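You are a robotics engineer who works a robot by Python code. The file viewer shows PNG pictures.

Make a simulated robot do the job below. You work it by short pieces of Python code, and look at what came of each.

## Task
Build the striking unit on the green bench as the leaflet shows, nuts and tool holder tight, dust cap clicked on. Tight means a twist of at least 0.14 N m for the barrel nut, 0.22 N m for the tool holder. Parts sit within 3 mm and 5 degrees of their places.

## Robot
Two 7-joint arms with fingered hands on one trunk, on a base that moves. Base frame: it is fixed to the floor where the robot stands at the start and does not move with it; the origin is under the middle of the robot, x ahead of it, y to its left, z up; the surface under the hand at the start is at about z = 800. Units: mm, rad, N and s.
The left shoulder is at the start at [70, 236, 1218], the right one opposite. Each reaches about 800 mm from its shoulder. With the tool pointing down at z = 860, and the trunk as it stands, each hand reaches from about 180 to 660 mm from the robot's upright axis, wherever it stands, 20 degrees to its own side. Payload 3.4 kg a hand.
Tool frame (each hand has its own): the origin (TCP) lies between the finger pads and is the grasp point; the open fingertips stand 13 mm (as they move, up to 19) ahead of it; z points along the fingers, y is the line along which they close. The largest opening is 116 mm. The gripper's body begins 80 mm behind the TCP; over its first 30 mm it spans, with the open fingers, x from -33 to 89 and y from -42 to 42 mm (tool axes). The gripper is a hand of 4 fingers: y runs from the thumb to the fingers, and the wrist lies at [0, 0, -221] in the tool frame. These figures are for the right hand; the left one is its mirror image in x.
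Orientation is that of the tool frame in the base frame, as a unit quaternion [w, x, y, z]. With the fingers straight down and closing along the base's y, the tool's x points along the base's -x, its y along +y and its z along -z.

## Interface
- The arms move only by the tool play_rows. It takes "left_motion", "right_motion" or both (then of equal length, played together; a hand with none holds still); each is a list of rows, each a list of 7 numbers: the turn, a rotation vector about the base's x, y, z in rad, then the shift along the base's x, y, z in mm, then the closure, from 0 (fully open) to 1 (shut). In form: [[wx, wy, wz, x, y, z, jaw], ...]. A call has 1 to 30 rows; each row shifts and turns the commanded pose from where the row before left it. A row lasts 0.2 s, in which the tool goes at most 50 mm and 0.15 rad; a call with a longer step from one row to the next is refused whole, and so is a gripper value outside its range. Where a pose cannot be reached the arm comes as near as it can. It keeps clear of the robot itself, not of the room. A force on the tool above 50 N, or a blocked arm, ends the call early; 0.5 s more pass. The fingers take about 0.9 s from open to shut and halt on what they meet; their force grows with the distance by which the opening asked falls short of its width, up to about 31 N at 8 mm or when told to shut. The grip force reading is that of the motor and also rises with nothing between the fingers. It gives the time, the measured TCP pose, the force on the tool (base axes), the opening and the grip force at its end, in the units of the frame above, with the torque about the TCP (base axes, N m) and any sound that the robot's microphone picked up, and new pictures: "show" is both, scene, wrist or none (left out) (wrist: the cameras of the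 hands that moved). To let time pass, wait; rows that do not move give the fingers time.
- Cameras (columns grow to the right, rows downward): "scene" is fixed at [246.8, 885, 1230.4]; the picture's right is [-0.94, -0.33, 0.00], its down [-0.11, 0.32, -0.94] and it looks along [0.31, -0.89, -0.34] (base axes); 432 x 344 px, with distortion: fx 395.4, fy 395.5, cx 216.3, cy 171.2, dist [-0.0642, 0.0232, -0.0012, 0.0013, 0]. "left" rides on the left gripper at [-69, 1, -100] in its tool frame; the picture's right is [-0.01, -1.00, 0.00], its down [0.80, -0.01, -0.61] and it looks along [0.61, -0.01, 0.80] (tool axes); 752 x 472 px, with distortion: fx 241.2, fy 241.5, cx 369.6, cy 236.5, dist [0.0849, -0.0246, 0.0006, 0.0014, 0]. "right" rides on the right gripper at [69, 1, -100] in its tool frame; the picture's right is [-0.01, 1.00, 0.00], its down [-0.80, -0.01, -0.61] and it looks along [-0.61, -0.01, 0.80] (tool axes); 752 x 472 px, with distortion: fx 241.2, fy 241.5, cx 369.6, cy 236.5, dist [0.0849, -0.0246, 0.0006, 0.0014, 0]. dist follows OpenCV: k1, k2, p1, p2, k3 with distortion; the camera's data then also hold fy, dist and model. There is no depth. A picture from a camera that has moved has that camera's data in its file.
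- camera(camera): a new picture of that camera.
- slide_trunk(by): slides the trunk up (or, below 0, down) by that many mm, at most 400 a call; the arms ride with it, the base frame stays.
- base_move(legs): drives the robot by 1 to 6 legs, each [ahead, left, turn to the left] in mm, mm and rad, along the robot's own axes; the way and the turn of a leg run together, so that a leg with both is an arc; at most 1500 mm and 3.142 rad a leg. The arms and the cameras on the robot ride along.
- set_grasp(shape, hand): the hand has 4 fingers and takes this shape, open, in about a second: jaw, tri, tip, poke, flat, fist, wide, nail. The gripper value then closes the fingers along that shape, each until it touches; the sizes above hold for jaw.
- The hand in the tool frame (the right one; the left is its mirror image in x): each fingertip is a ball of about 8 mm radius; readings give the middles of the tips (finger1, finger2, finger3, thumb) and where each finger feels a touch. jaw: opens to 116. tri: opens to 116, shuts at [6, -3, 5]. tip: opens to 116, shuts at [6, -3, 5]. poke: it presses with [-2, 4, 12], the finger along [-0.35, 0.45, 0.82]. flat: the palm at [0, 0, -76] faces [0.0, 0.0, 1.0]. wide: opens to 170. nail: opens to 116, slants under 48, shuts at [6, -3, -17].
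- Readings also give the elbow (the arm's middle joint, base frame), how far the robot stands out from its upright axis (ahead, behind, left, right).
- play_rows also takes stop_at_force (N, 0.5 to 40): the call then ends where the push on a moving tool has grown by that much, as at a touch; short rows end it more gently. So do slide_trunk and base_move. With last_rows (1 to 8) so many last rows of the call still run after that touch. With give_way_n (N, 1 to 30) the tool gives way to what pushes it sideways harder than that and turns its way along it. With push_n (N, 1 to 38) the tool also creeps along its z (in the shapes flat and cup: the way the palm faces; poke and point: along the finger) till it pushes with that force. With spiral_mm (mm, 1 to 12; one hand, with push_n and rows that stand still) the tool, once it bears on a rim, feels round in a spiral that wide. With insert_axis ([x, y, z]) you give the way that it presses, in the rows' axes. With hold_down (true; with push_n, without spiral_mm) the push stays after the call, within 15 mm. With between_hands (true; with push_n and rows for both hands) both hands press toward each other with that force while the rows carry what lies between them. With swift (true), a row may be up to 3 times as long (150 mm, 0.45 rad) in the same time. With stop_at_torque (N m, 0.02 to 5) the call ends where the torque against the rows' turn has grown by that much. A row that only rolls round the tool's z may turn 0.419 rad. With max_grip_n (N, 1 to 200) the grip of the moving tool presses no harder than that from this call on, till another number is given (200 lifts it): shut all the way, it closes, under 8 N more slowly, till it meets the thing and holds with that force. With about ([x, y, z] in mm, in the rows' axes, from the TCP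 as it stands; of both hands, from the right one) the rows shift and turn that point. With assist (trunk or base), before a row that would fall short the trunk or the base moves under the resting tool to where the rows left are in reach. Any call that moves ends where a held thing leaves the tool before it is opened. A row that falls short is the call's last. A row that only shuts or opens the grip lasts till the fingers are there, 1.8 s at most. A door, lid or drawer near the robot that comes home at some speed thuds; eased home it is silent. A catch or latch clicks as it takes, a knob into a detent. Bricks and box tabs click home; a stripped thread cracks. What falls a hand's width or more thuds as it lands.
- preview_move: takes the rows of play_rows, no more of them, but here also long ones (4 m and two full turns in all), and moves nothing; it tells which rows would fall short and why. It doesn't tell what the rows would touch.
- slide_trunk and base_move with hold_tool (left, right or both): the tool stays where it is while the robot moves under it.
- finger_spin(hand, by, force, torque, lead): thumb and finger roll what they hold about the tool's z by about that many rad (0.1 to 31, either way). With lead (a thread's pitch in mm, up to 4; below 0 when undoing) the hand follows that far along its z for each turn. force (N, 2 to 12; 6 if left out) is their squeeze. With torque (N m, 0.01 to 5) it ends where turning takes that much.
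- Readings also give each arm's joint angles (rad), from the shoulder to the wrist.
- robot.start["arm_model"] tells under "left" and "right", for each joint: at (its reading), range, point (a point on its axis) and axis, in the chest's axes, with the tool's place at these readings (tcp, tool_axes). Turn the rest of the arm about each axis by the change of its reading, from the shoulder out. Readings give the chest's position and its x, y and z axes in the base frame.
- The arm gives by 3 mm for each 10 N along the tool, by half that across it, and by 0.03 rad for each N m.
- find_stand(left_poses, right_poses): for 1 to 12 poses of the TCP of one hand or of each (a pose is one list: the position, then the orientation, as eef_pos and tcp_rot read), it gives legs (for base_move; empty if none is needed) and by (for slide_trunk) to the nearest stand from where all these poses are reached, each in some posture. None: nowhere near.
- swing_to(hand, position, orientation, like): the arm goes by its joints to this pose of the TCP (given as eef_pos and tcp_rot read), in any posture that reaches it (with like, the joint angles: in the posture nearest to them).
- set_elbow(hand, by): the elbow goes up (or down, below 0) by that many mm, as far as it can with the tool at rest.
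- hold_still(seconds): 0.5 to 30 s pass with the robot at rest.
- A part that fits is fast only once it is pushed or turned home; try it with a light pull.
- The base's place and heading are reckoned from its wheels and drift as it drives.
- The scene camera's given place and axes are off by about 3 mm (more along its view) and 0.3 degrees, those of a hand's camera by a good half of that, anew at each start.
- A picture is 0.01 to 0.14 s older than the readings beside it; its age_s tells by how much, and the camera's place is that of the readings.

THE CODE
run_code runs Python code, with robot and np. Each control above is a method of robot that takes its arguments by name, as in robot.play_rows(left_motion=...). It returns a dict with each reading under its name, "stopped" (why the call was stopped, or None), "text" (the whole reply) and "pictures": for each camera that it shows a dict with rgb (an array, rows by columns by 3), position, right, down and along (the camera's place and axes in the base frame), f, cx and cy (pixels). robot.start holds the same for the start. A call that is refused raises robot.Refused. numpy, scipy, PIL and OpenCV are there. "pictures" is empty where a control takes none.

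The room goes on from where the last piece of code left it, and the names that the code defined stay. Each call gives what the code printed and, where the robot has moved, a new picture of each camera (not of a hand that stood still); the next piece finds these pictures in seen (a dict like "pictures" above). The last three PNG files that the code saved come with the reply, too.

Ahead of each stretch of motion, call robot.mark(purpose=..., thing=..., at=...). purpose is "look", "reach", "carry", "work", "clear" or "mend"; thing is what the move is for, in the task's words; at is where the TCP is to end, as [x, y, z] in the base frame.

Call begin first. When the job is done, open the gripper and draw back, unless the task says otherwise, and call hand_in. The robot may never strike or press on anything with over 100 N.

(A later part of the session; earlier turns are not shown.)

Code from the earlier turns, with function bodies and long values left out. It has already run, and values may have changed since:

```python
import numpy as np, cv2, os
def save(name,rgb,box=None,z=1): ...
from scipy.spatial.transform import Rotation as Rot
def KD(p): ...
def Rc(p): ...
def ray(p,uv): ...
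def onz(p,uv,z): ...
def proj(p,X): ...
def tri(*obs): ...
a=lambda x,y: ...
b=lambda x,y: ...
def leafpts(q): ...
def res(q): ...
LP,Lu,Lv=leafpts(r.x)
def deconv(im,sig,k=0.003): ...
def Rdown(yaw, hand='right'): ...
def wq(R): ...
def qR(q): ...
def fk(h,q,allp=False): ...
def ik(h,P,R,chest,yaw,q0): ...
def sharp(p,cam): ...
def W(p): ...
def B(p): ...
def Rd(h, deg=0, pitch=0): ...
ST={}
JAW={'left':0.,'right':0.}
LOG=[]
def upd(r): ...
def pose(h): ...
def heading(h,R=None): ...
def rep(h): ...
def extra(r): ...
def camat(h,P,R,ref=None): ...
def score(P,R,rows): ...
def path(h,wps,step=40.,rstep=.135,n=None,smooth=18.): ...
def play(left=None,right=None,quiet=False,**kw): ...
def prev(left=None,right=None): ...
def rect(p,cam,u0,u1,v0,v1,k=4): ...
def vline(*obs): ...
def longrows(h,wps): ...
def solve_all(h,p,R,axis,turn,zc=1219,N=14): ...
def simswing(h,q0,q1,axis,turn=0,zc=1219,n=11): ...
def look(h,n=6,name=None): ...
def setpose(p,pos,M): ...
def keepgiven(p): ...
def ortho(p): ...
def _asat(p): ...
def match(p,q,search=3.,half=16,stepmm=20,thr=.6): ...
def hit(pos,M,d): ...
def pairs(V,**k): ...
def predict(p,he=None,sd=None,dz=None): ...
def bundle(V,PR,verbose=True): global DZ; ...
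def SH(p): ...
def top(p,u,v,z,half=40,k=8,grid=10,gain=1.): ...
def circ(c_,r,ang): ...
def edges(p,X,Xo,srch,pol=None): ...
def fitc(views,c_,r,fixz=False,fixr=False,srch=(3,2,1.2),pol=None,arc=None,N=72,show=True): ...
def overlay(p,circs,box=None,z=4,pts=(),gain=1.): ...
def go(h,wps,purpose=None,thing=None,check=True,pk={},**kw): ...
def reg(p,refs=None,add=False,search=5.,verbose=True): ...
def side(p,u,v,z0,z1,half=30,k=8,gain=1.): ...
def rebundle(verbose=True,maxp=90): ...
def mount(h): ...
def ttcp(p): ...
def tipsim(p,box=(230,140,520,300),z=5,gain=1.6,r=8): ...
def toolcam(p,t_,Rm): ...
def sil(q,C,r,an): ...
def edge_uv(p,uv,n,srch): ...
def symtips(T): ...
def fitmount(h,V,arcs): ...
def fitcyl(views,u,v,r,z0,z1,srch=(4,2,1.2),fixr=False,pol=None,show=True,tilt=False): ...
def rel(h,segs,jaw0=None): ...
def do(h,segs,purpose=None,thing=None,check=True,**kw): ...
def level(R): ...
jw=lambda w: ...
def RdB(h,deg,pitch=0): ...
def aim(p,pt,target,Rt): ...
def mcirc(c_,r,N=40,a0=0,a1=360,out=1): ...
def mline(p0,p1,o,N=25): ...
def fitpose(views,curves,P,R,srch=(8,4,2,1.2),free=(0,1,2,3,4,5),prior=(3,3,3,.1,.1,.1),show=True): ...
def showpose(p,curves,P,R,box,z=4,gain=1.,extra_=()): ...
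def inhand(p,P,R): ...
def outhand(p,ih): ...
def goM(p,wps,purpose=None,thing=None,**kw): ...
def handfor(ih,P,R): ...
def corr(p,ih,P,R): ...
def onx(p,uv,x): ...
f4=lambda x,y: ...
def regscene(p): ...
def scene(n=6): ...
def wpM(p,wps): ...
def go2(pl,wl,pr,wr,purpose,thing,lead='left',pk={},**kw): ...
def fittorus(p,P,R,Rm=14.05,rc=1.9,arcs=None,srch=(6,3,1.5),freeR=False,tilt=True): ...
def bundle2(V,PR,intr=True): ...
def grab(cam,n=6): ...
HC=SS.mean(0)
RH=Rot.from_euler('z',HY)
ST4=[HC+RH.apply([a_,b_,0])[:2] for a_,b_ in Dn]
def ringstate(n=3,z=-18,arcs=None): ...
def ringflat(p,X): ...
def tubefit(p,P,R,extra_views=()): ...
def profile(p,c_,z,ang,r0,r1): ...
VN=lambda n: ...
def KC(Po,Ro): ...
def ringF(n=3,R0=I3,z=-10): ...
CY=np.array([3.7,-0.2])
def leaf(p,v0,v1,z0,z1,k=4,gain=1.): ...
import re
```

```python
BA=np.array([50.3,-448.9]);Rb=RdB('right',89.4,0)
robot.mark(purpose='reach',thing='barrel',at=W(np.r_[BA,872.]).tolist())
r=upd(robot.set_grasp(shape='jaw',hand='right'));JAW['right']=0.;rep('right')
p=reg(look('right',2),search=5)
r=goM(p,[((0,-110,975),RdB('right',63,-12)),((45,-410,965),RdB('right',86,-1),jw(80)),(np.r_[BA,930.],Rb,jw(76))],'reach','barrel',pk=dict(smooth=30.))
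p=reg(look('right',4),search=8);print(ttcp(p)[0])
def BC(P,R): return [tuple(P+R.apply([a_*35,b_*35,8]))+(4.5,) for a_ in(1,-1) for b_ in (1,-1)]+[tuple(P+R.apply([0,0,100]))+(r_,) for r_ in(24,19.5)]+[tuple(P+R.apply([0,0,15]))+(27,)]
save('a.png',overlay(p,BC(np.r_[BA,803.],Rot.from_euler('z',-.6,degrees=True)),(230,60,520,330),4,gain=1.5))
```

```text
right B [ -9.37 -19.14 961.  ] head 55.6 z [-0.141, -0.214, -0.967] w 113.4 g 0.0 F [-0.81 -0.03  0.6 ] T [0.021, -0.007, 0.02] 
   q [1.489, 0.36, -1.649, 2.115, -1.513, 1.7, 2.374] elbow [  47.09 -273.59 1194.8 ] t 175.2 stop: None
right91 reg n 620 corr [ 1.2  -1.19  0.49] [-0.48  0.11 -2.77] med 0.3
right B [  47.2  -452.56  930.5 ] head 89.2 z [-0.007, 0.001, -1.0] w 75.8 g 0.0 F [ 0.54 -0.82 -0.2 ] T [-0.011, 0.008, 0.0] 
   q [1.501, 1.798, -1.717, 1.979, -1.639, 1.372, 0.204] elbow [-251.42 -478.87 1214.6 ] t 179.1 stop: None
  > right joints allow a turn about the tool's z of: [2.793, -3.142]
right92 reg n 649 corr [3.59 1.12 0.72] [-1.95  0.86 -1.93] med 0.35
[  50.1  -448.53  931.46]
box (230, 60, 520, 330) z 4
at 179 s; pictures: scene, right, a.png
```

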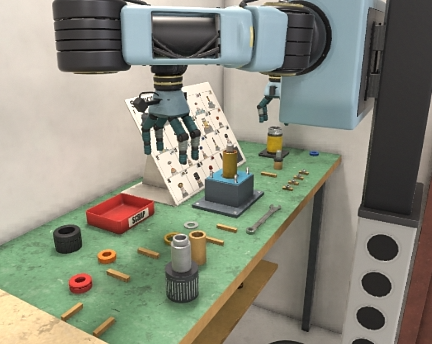

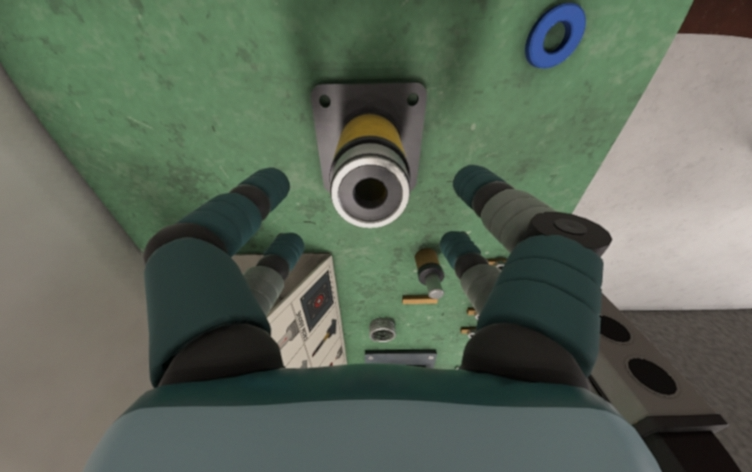

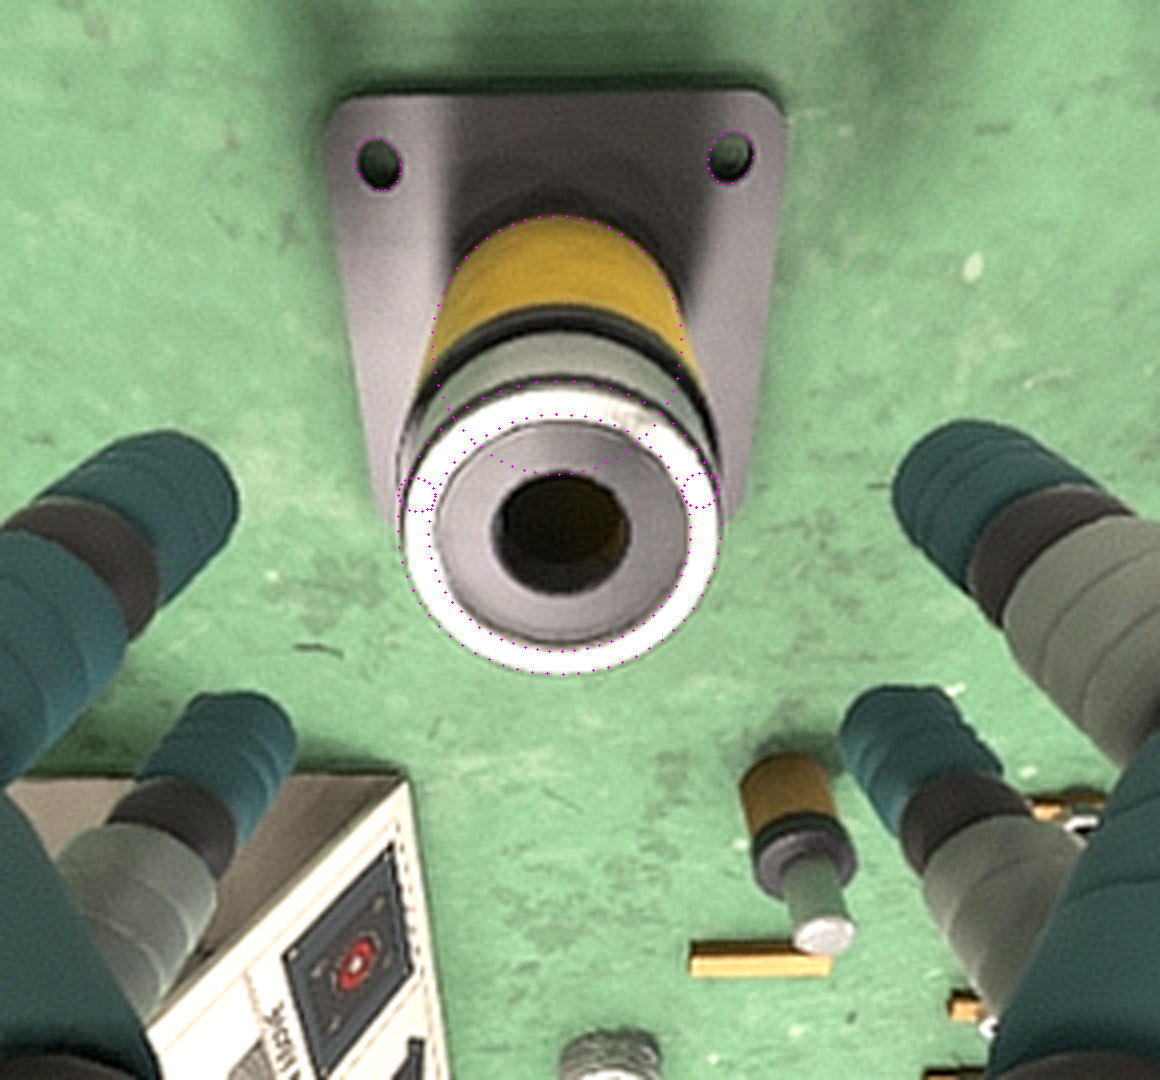

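```python
pB0=p;V=[p,VN('R4')]
a1=fitc(V,np.r_[BA,903],18.7,srch=(1.5,1.2));a2=fitc(V,np.r_[BA,900],11,srch=(3,1.5,1.2));a3=fitc(V,np.r_[BA,902],24,arc=(0,90),srch=(1.5,1.2))
for a_,b_ in((1,-1),(-1,-1)): fitc(V,np.r_[BA+[35*a_,35*b_],811],4.5,srch=(2,1.2))
xb=fitc([p,VN('R4'),VN('R55')],np.r_[BA,818],27,arc=(180,55),srch=(2,1.2))
d,w=aim(p,[0,0,0],np.r_[BA,870.],Rb)
r=do('right',[(d,w,jw(66),4),((0,0,0),None,None,1)],'reach','barrel')
p=reg(look('right',4),search=5);print(ttcp(p)[0])
save('a.png',overlay(p,BC(np.r_[BA,803.],Rot.from_euler('z',-.6,degrees=True)),(230,60,520,400),3.5,gain=1.5))
```

```text
c [  50.05 -449.09  904.  ] dia 38.43 n 130 med 0.15
c [  50.04 -448.39  899.97] dia 20.76 n 144 med 0.21
c [  50.06 -448.94  903.94] dia 45.91 n 144 med 0.09
c [  84.42 -484.39  812.58] dia 8.73 n 123 med 0.13
c [  14.81 -483.52  810.69] dia 8.87 n 133 med 0.08
c [  50.04 -448.89  818.66] dia 54.19 n 216 med 0.10
right B [  46.89 -451.9   870.  ] head 89.7 z [0.004, 0.002, -1.0] w 65.5 g 0.0 F [ 0.02 -0.1   0.3 ] T [0.026, 0.025, 0.01] 
   q [1.4, 1.733, -1.819, 1.918, -1.693, 1.166, 0.215] elbow [-232.64 -480.4  1211.7 ] t 180.3 stop: None
  > right joints allow a turn about the tool's z of: [2.793, -3.142]
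right93 reg n 352 corr [2.78 0.64 0.03] [ 0.51  2.14 -0.2 ] med 0.34
[  50.42 -448.69  871.31]
box (230, 60, 520, 400) z 3.5
at 180 s; pictures: scene, right, a.png
```

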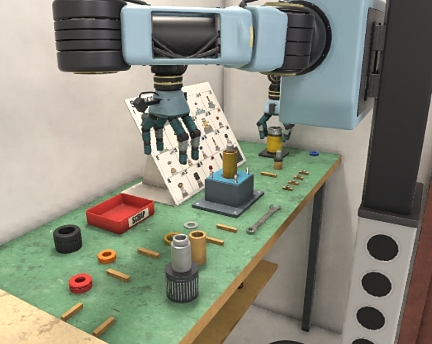

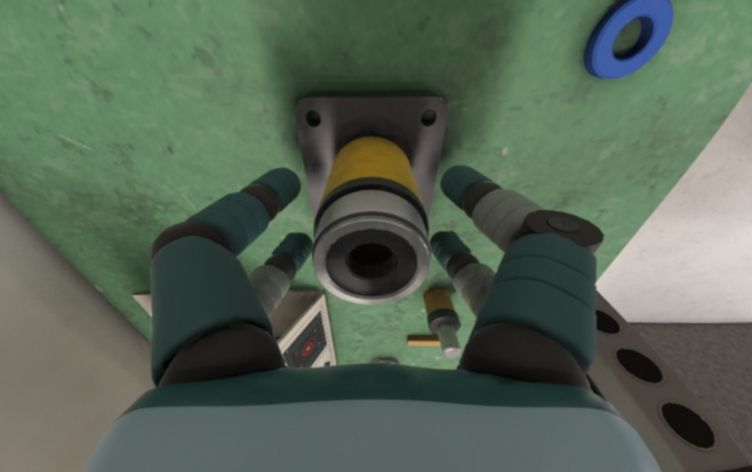

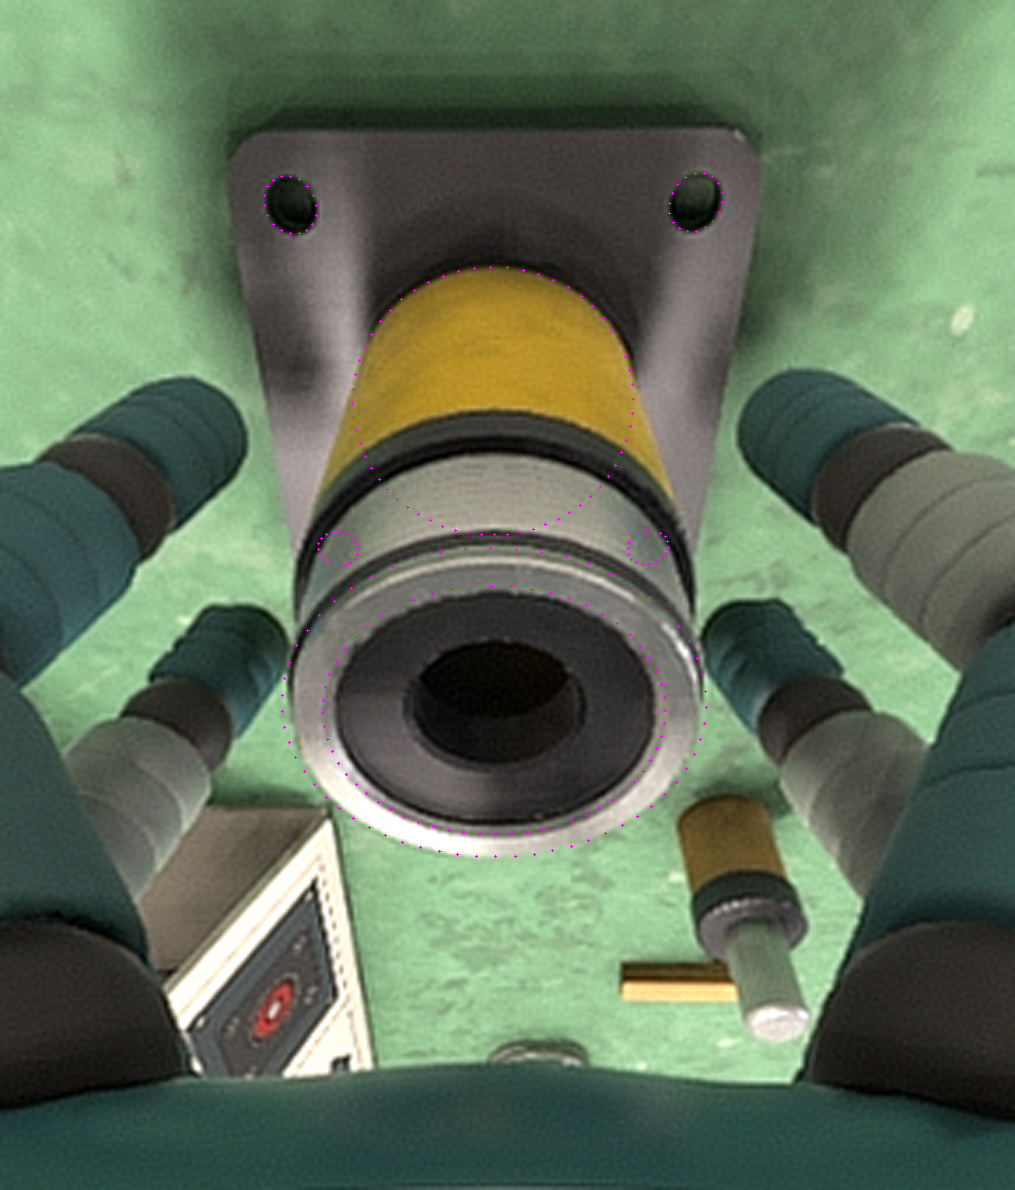

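```python
pB1=p
r=do('right',[((0,0,0),None,1.,1),((0,0,0),None,None,1)],'reach','barrel',max_grip_n=25)
p=reg(look('right',4),search=5);print(ST['right_fingertips'])
BCV=[(mcirc([35,-35,8],4.45),None),(mcirc([-35,-35,8],4.45),None),(mcirc([0,0,15.6],27.1,40,215,325),None),(mcirc([0,0,101],23,40,20,160),None),(mline([-38,-46,8],[38,-46,8],[0,-1,0]),None)]
Pb,Rb0=fitpose([p],BCV[:4],np.r_[50.05,-448.9,803.],Rot.from_euler('z',-.6,degrees=True),srch=(3,2,1.2),free=(0,1,5))
ihB=inhand(p,Pb,Rb0);print(ihB[0])
if all(t is not None for t in ST['right_touch']):
    robot.mark(purpose='carry',thing='barrel',at=(pose('right')[0]+[0,0,110]).tolist())
    r=upd(robot.slide_trunk(by=110,hold_tool='left'));rep('right');rep('left');extra(r);print(ST['chest position'])
    p=reg(look('right',4),search=8);Po,Ro=outhand(p,ihB);print(Po)
    Po,Ro=fitpose([p],BCV[:4],Po,Ro,srch=(4,2,1.2));print(inhand(p,Po,Ro)[0])
    save('a.png',showpose(p,BCV,Po,Ro,(230,60,520,400),3.5,gain=1.5))
```

```text
right B [  47.19 -451.85  867.3 ] head 89.7 z [0.003, 0.003, -1.0] w 36.1 g 25.0 F [0.15 0.94 0.  ] T [0.058, 0.08, 0.01] 
   q [1.4, 1.731, -1.819, 1.916, -1.693, 1.166, 0.213] elbow [-232.64 -480.4  1211.7 ] t 182.6 stop: None
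  > right_touch: [[15.9, 21.7, 4.4], [-16.2, 21.0, 4.9], [-16.5, -20.7, 3.4], [16.3, -19.8, 3.1]]
  > right joints allow a turn about the tool's z of: [2.793, -3.142]
right94 reg n 387 corr [5.31 1.03 0.01] [0.74 1.71 1.98] med 0.36
[[18.9, 25.8, 4.1], [-19.3, 26.2, 4.2], [-19.1, -24.9, 4.2], [19.5, -24.6, 2.7]]
pose [  50.1  -448.92  803.  ] rot deg [ 0.    0.   -0.53] n 163 med 0.20
[ 0.54  0.59 67.34]
right B [  46.77 -453.64  978.2 ] head 89.7 z [0.005, 0.003, -1.0] w 36.1 g 24.7 F [  0.43   0.47 -10.7 ] T [-0.03, -0.005, -0.01] 
   q [1.435, 1.737, -1.848, 1.922, -1.7, 1.173, 0.215] elbow [-233.98 -482.74 1321.7 ] t 184.8 stop: None
left B [ 49.5  191.03 981.6 ] head -99.8 z [0.0, 0.003, -1.0] w 89.3 g 0.1 F [ 0.53  0.49 -0.8 ] T [0.006, -0.039, 0.03] 
   q [1.422, 0.948, -1.873, 2.258, -1.916, 1.306, 1.196] elbow [ -37.26  470.68 1291.6 ] t 184.8 stop: None
  > right_touch: [[16.0, 21.4, 3.7], [-15.8, 21.8, 4.1], [-15.6, -21.5, 4.1], [15.9, -19.4, 4.5]]
[261.5, 38.2, 1327.7]
right95 reg n 358 corr [ 4.14  0.84 -0.35] [ 0.69  0.47 -3.04] med 0.36
[  50.03 -450.29  912.31]
pose [  50.33 -451.27  908.92] rot deg [-3.97 -0.32 -0.83] n 150 med 0.15
[ 1.53  0.28 70.73]
box (230, 60, 520, 400) z 3.5
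at 185 s; pictures: scene, right, a.png
```

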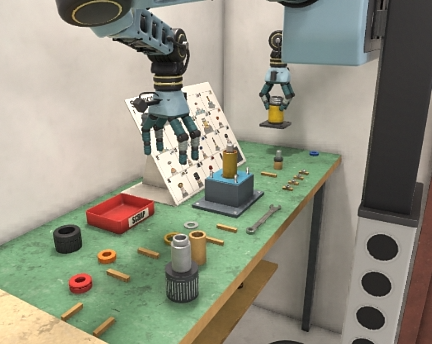

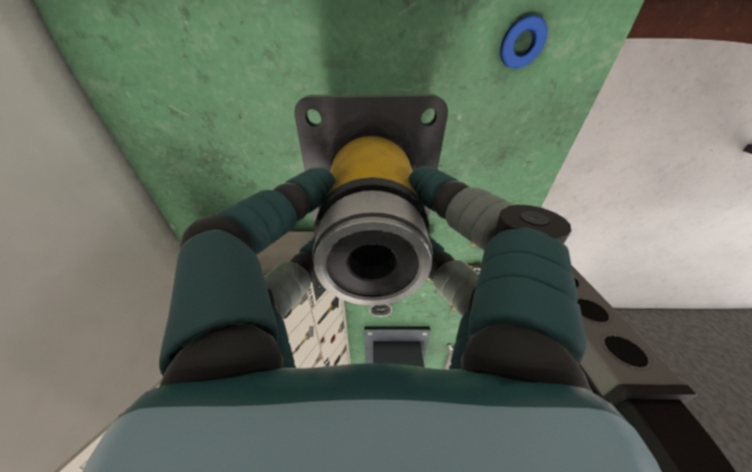

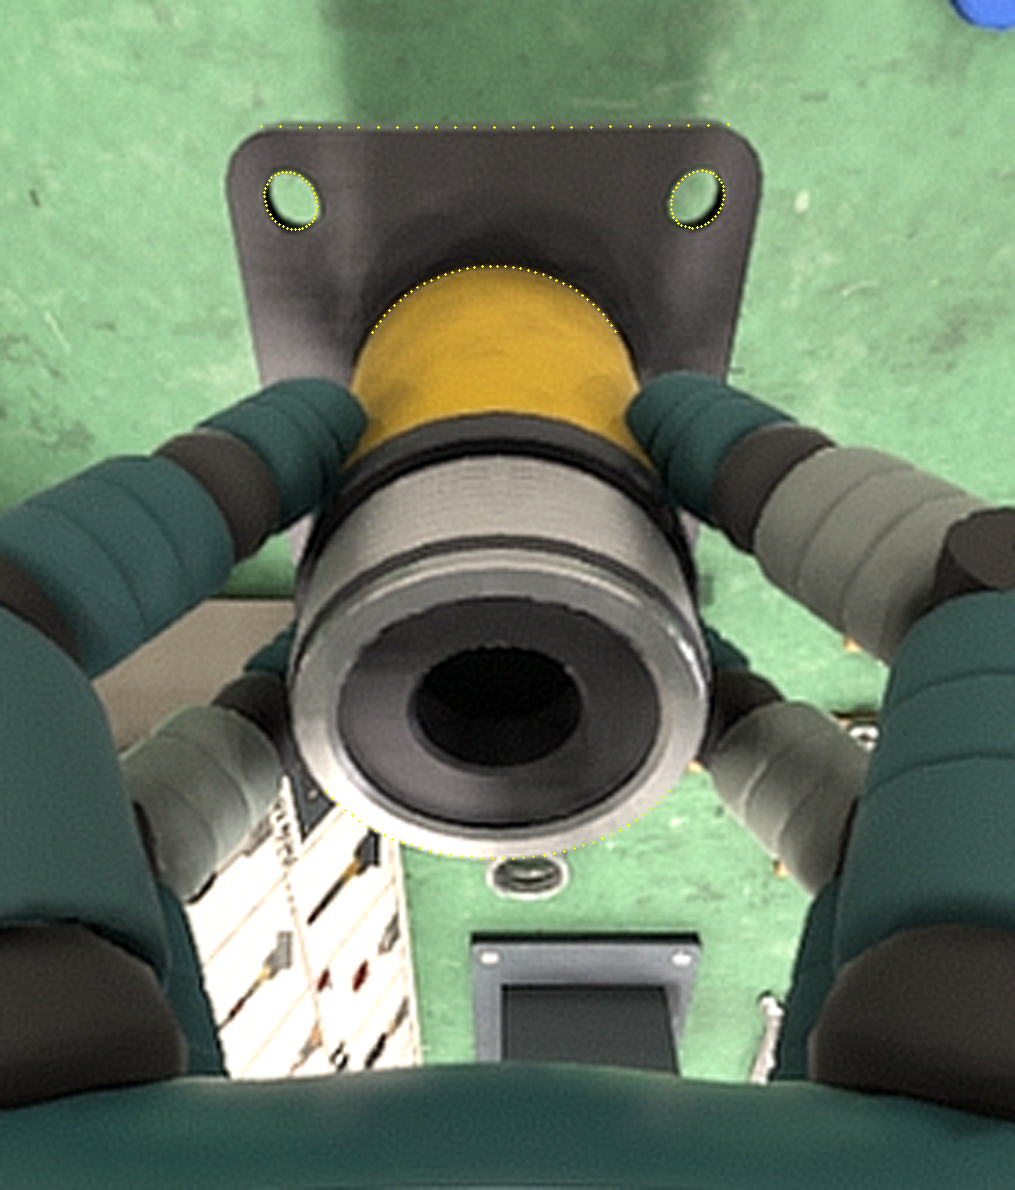

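```python
q=VN('right94')
a1=fitc([q,pB1,pB0,VN('R4')],np.r_[50.1,-448.9,903],18.6,srch=(1.5,1.2),arc=(180,80))
a2=fitc([q,pB1,pB0,VN('R4')],np.r_[50.1,-448.9,903],24,srch=(1.5,1.2),arc=(0,70))
a3=fitc([q,pB1,pB0,VN('R55')],np.r_[50.1,-448.9,876],27,srch=(2.5,1.2),arc=(180,40))
BCV=[(mcirc([35,-35,8],4.45),None),(mcirc([-35,-35,8],4.45),None),(mcirc([0,0,15.6],27.1,40,225,315),None),(mcirc([0,0,a3[2]-803],a3[3],40,235,305),None),(mcirc([0,0,a1[2]-803],a1[3],40,190,350),None),(mcirc([0,0,a2[2]-803],a2[3],40,25,155),None)]
for v in (q,p):
    Po,Ro=fitpose([v],BCV,*outhand(v,ihB),srch=(3,2,1.2));ih=inhand(v,Po,Ro);print(ih[0],(ih[1]*ihB[1].inv()).as_rotvec(degrees=True))
save('a.png',showpose(p,BCV,Po,Ro,(230,60,520,400),3.5,gain=1.5))
```

```text
c [  50.17 -448.67  902.04] dia 36.89 n 268 med 0.27
c [  50.16 -448.9   903.55] dia 46.19 n 288 med 0.12
c [  50.15 -449.05  876.99] dia 53.47 n 288 med 0.10
pose [  50.1  -448.86  803.  ] rot deg [ 0.07  0.07 -0.52] n 245 med 0.14
[ 0.48  0.58 67.34] [-0.07 -0.07 -0.01]
pose [  50.25 -450.58  911.95] rot deg [-0.22 -0.23 -0.61] n 236 med 0.24
[ 0.83  0.36 67.7 ] [ 0.15  0.2  -0.02]
box (230, 60, 520, 400) z 3.5
at 185 s; pictures: a.png
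```

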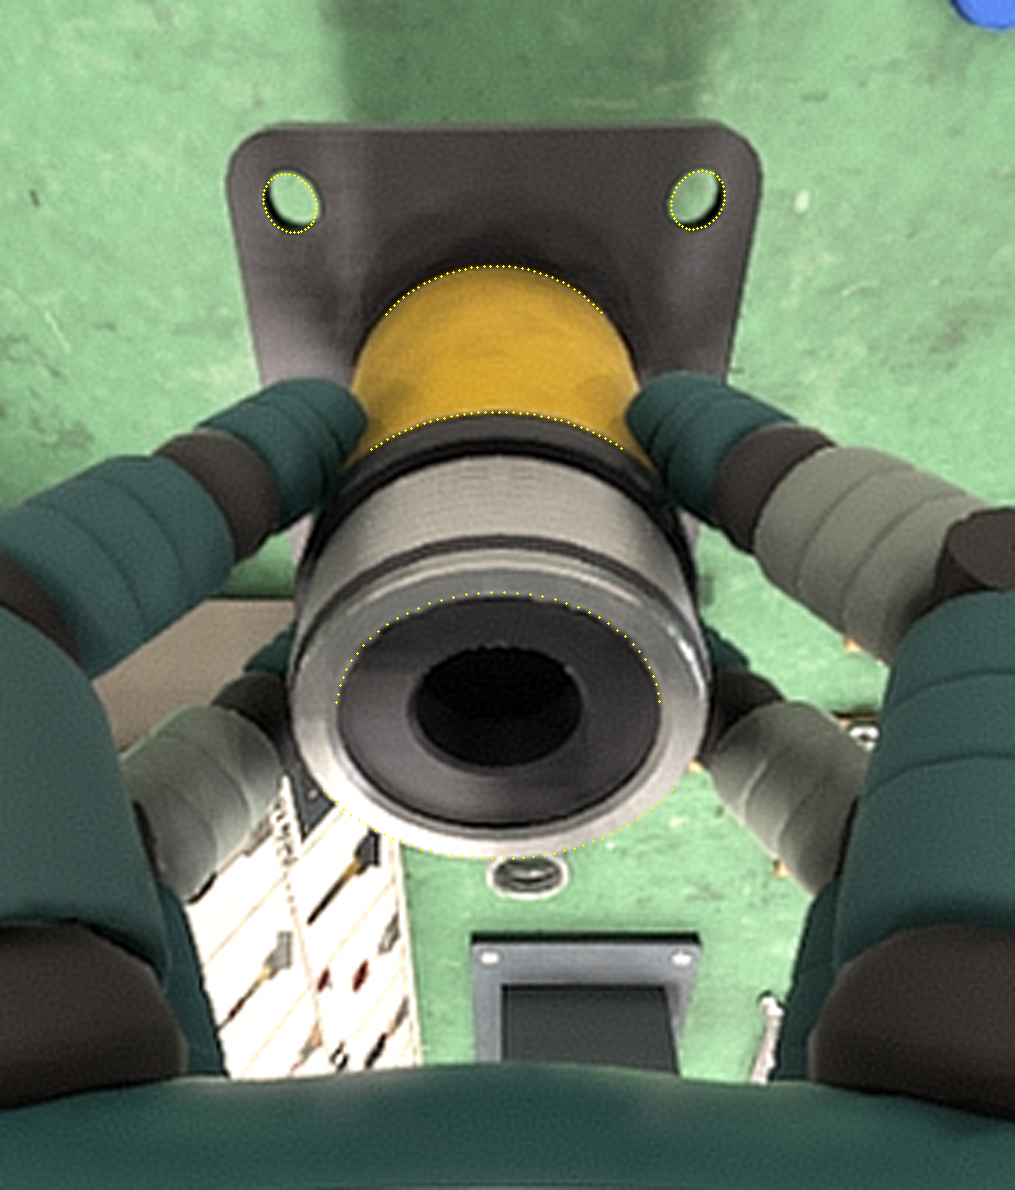

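```python
ihB=ih
Pt,Rt=handfor(ihB,np.r_[HC[:2],967.],RH);print(Pt,HC,RH.as_euler('xyz',degrees=True))
r=goM(p,[((35,-330,1025),Rt),(Pt+[3,-90,6],Rt),(Pt,Rt)],'carry','barrel',pk=dict(step=36.,smooth=30.),max_grip_n=30)
p=reg(look('right',4),search=8);pl=reg(look('left',4),search=8)
Po,Ro=fitpose([p],BCV,*outhand(p,ihB),srch=(3,2,1.2));print(inhand(p,Po,Ro)[0])
save('a.png',showpose(p,BCV,Po,Ro,(230,60,520,400),3.5,gain=1.5,extra_=[(s[0],s[1],893.4,4) for s in ST4]))
save('b.png',side(pl,*CY,850,1000,half=70,k=7,gain=1.3))
```

```text
[   4.27    0.98 1034.7 ] [3.78 0.56] [ 0.    0.   -0.29]
right B [   1.49   -0.47 1033.2 ] head 90.1 z [0.001, 0.004, -1.0] w 35.9 g 30.6 F [  0.02   0.51 -11.2 ] T [0.008, 0.011, 0.01] 
   q [1.429, 0.463, -1.703, 2.243, -1.798, 1.496, 1.798] elbow [  39.71 -301.93 1282.6 ] t 189.4 stop: None
  > right_touch: [[16.1, 20.5, 3.8], [-16.0, 21.0, 3.9], [-16.1, -20.8, 3.8], [17.0, -20.4, 3.0]]
  > right joints allow a turn about the tool's z of: [1.222, -4.712]
right96 reg n 376 corr [ 2.52 -0.5   0.94] [0.24 0.95 2.32] med 0.37
left97 reg n 1275 corr [ 0.06 -0.64 -1.49] [0.9  0.95 0.49] med 0.26
pose [  4.18   1.09 967.  ] rot deg [-0.08 -0.33 -0.21] n 234 med 0.19
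[ 0.71 -0.13 68.12]
box (230, 60, 520, 400) z 3.5
at 189 s; pictures: scene, right, a.png, b.png
```

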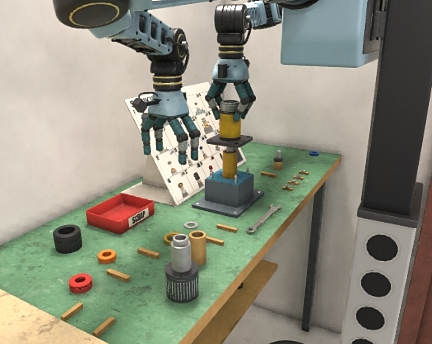

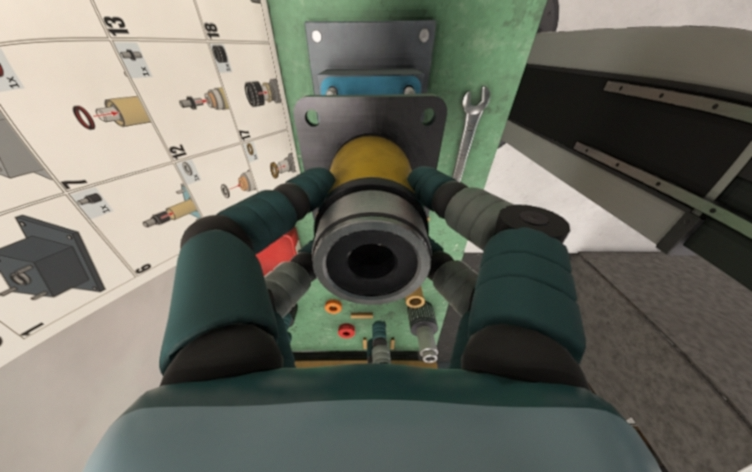

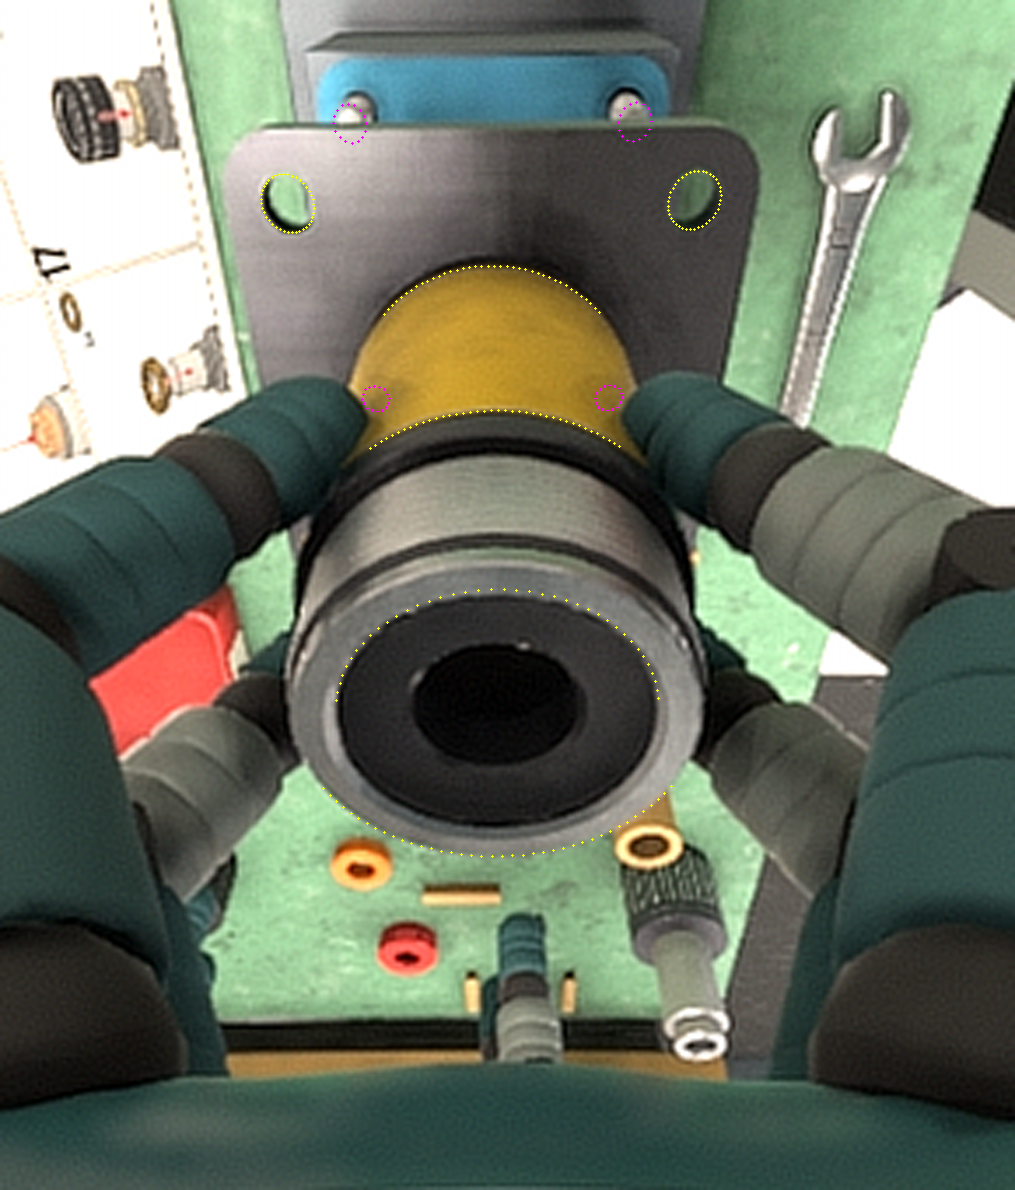

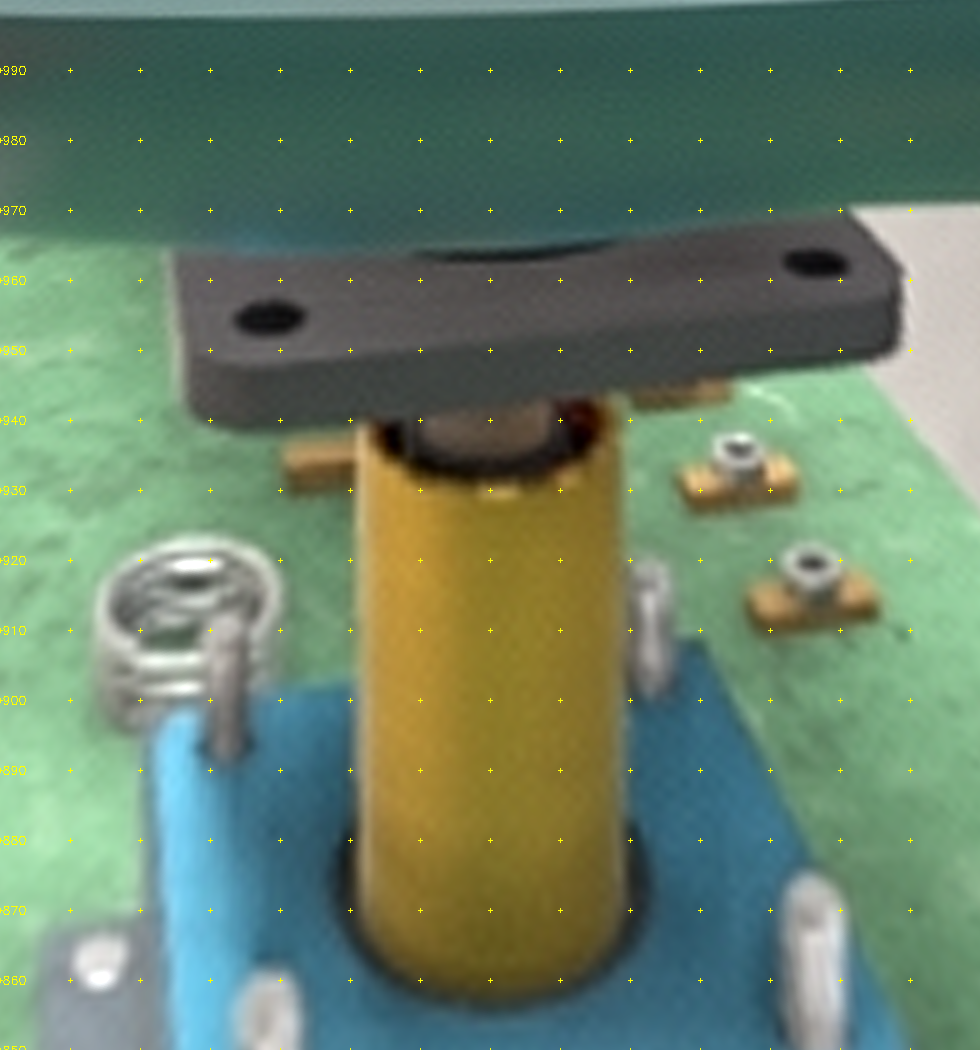

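```python
BCL=[(mcirc([35,35,8],4.45),None),(mcirc([-35,35,8],4.45),None),(mline([-36,46,0],[36,46,0],[0,1,0]),None)]
Pl,Rl=fitpose([pl],BCL[:2],Po,Ro,srch=(3,2,1.2),free=(0,1,5))
ihB=inhand(p,Po,Ro);d,w=corr(p,ihB,np.r_[3.75,0.1,948.],RH);print(d,np.degrees(w))
r=do('right',[(d,w,None,2),((0,0,-49),None,None,8),((0,0,0),None,None,1)],'carry','barrel',stop_at_force=6)
p=reg(look('right',4),search=5);pl=reg(look('left',4),search=5)
Po,Ro=fitpose([p],BCV,*outhand(p,ihB),srch=(3,2,1.2));print(inhand(p,Po,Ro)[0])
Pl,Rl=fitpose([pl],BCL[:2],Po,Ro,srch=(3,2,1.2),free=(0,1,5))
save('a.png',showpose(p,BCV,Po,Ro,(270,70,480,200),5.5,gain=1.5,extra_=[(s[0],s[1],893.4,4) for s in ST4]))
save('b.png',side(pl,*CY,830,950,half=70,k=7,gain=1.3))
```

```text
pose [  4.07   0.85 967.  ] rot deg [-0.08 -0.33  0.22] n 83 med 0.20
[ -0.04  -1.09 -19.  ] [ 0.09  0.33 -0.08]
right B [  1.28  -2.93 966.1 ] head 90.1 z [0.001, 0.004, -1.0] w 35.6 g 30.5 F [  0.05   0.92 -11.4 ] T [-0.013, 0.018, -0.02] 
   q [1.306, 0.447, -1.841, 2.15, -1.991, 1.389, 1.775] elbow [  30.52 -301.49 1250.5 ] t 193.2 stop: None
  > right_touch: [[15.6, 20.7, 4.3], [-16.2, 20.8, 4.8], [-15.9, -20.8, 3.7], [17.2, -20.5, 3.7]]
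  > right joints allow a turn about the tool's z of: [1.745, -4.887]
right98 reg n 455 corr [ 1.35  0.72 -0.23] [2.14 0.46 0.41] med 0.44
left99 reg n 1279 corr [ 0.03 -0.69 -1.47] [0.96 0.91 0.54] med 0.26
pose [  3.36  -0.58 898.89] rot deg [ 0.   -0.25 -0.22] n 242 med 0.19
[ 0.69 -0.11 68.2 ]
pose [  3.04  -0.85 898.89] rot deg [ 0.   -0.25 -0.34] n 83 med 0.30
box (270, 70, 480, 200) z 5.5
at 193 s; pictures: scene, right, a.png, b.png
```

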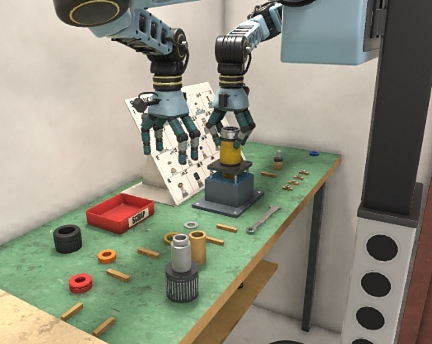

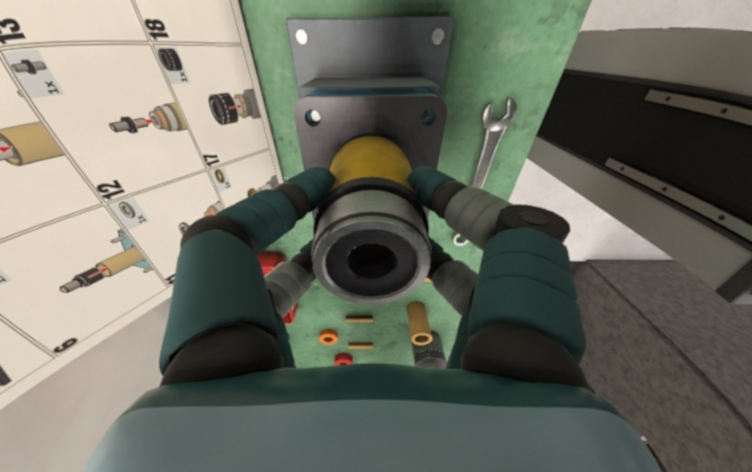

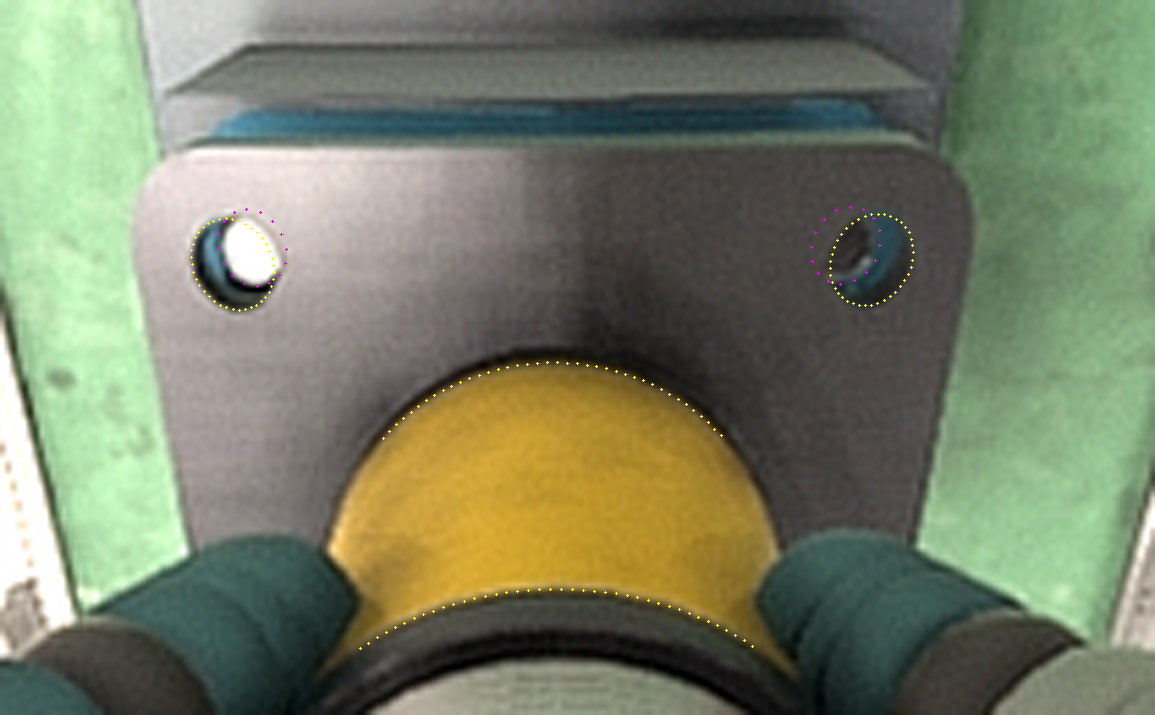

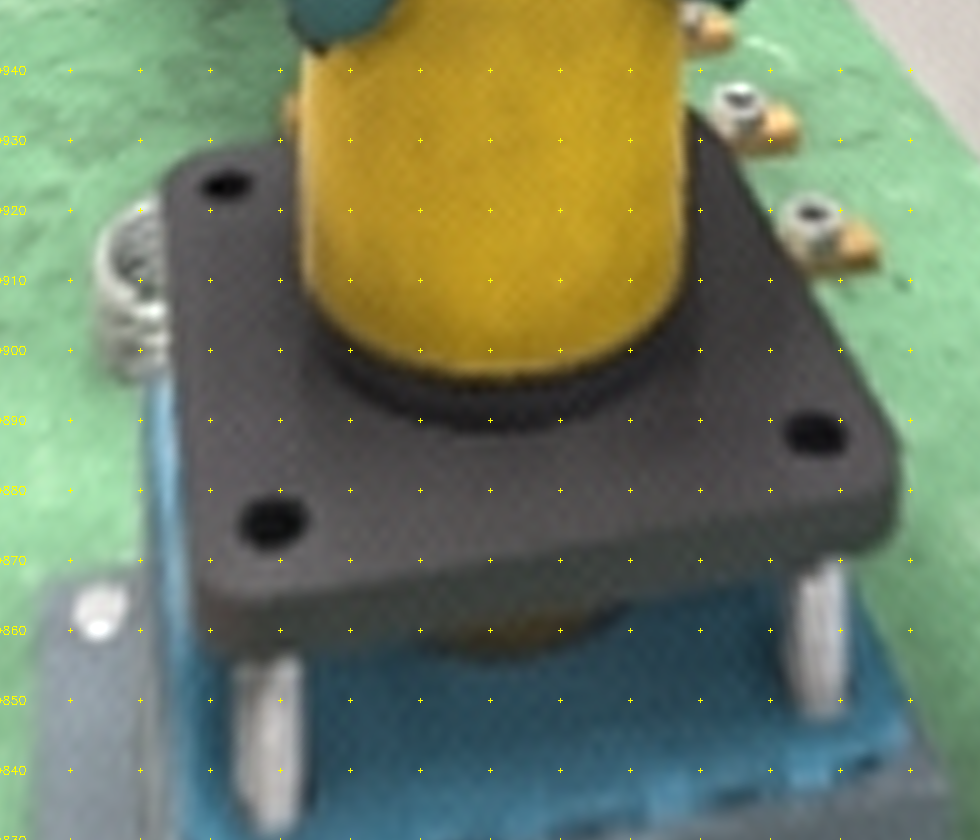

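```python
r=do('right',[((0.45,1.1,-2.5),None,None,1),((0,0,-18),None,None,5),((0,0,-8),None,None,4)],'carry','barrel',stop_at_force=8)
p=reg(look('right',4),search=5);pl=reg(look('left',4),search=5)
Po,Ro=fitpose([p],BCV[2:],*outhand(p,ihB),srch=(3,2,1.2),free=(0,1,2));print(inhand(p,Po,Ro)[0])
save('a.png',showpose(p,BCV,Po,Ro,(270,70,480,200),5.5,gain=1.5,extra_=[(s[0],s[1],893.4,4) for s in ST4]))
save('b.png',side(pl,*CY,830,950,half=70,k=7,gain=1.3))
```

```text
right B [  0.11   3.06 961.2 ] head 100.0 z [0.031, -0.022, -0.999] w 28.5 g 30.3 F [-1.41  6.86 21.7 ] T [-1.261, -0.406, 2.62] 
   q [1.326, 0.401, -1.88, 2.126, -2.009, 1.384, 1.639] elbow [  33.89 -289.09 1253.2 ] t 195.8 stop: stopped in row 10 (right hand): the force on the tool changed by as much as was asked; the commanded pose now lies on the row's line, as far along as the tool got
  > right_touch: [[17.6, 21.9, 3.4], -, [-15.8, -3.2, 0.9], [21.1, -20.8, 3.8]]
  > right joints allow a turn about the tool's z of: [1.92, -4.887]
  > stopped in row 10 (right hand): the force on the tool changed by as much as was asked; the commanded pose now lies on the row's line, as far along as the tool got
right100 reg n 498 corr [ 3.07  0.07 -1.07] [-2.7   1.85  0.  ] med 0.35
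left101 reg n 1301 corr [ 0.86 -1.01 -1.34] [ 0.32  2.04 -0.26] med 0.27
pose [  4.68   3.39 892.3 ] rot deg [-3.54 -1.33 10.56] n 84 med 0.65
[-1.14 -0.45 70.98]
box (270, 70, 480, 200) z 5.5
at 196 s; pictures: scene, right, a.png, b.png
```

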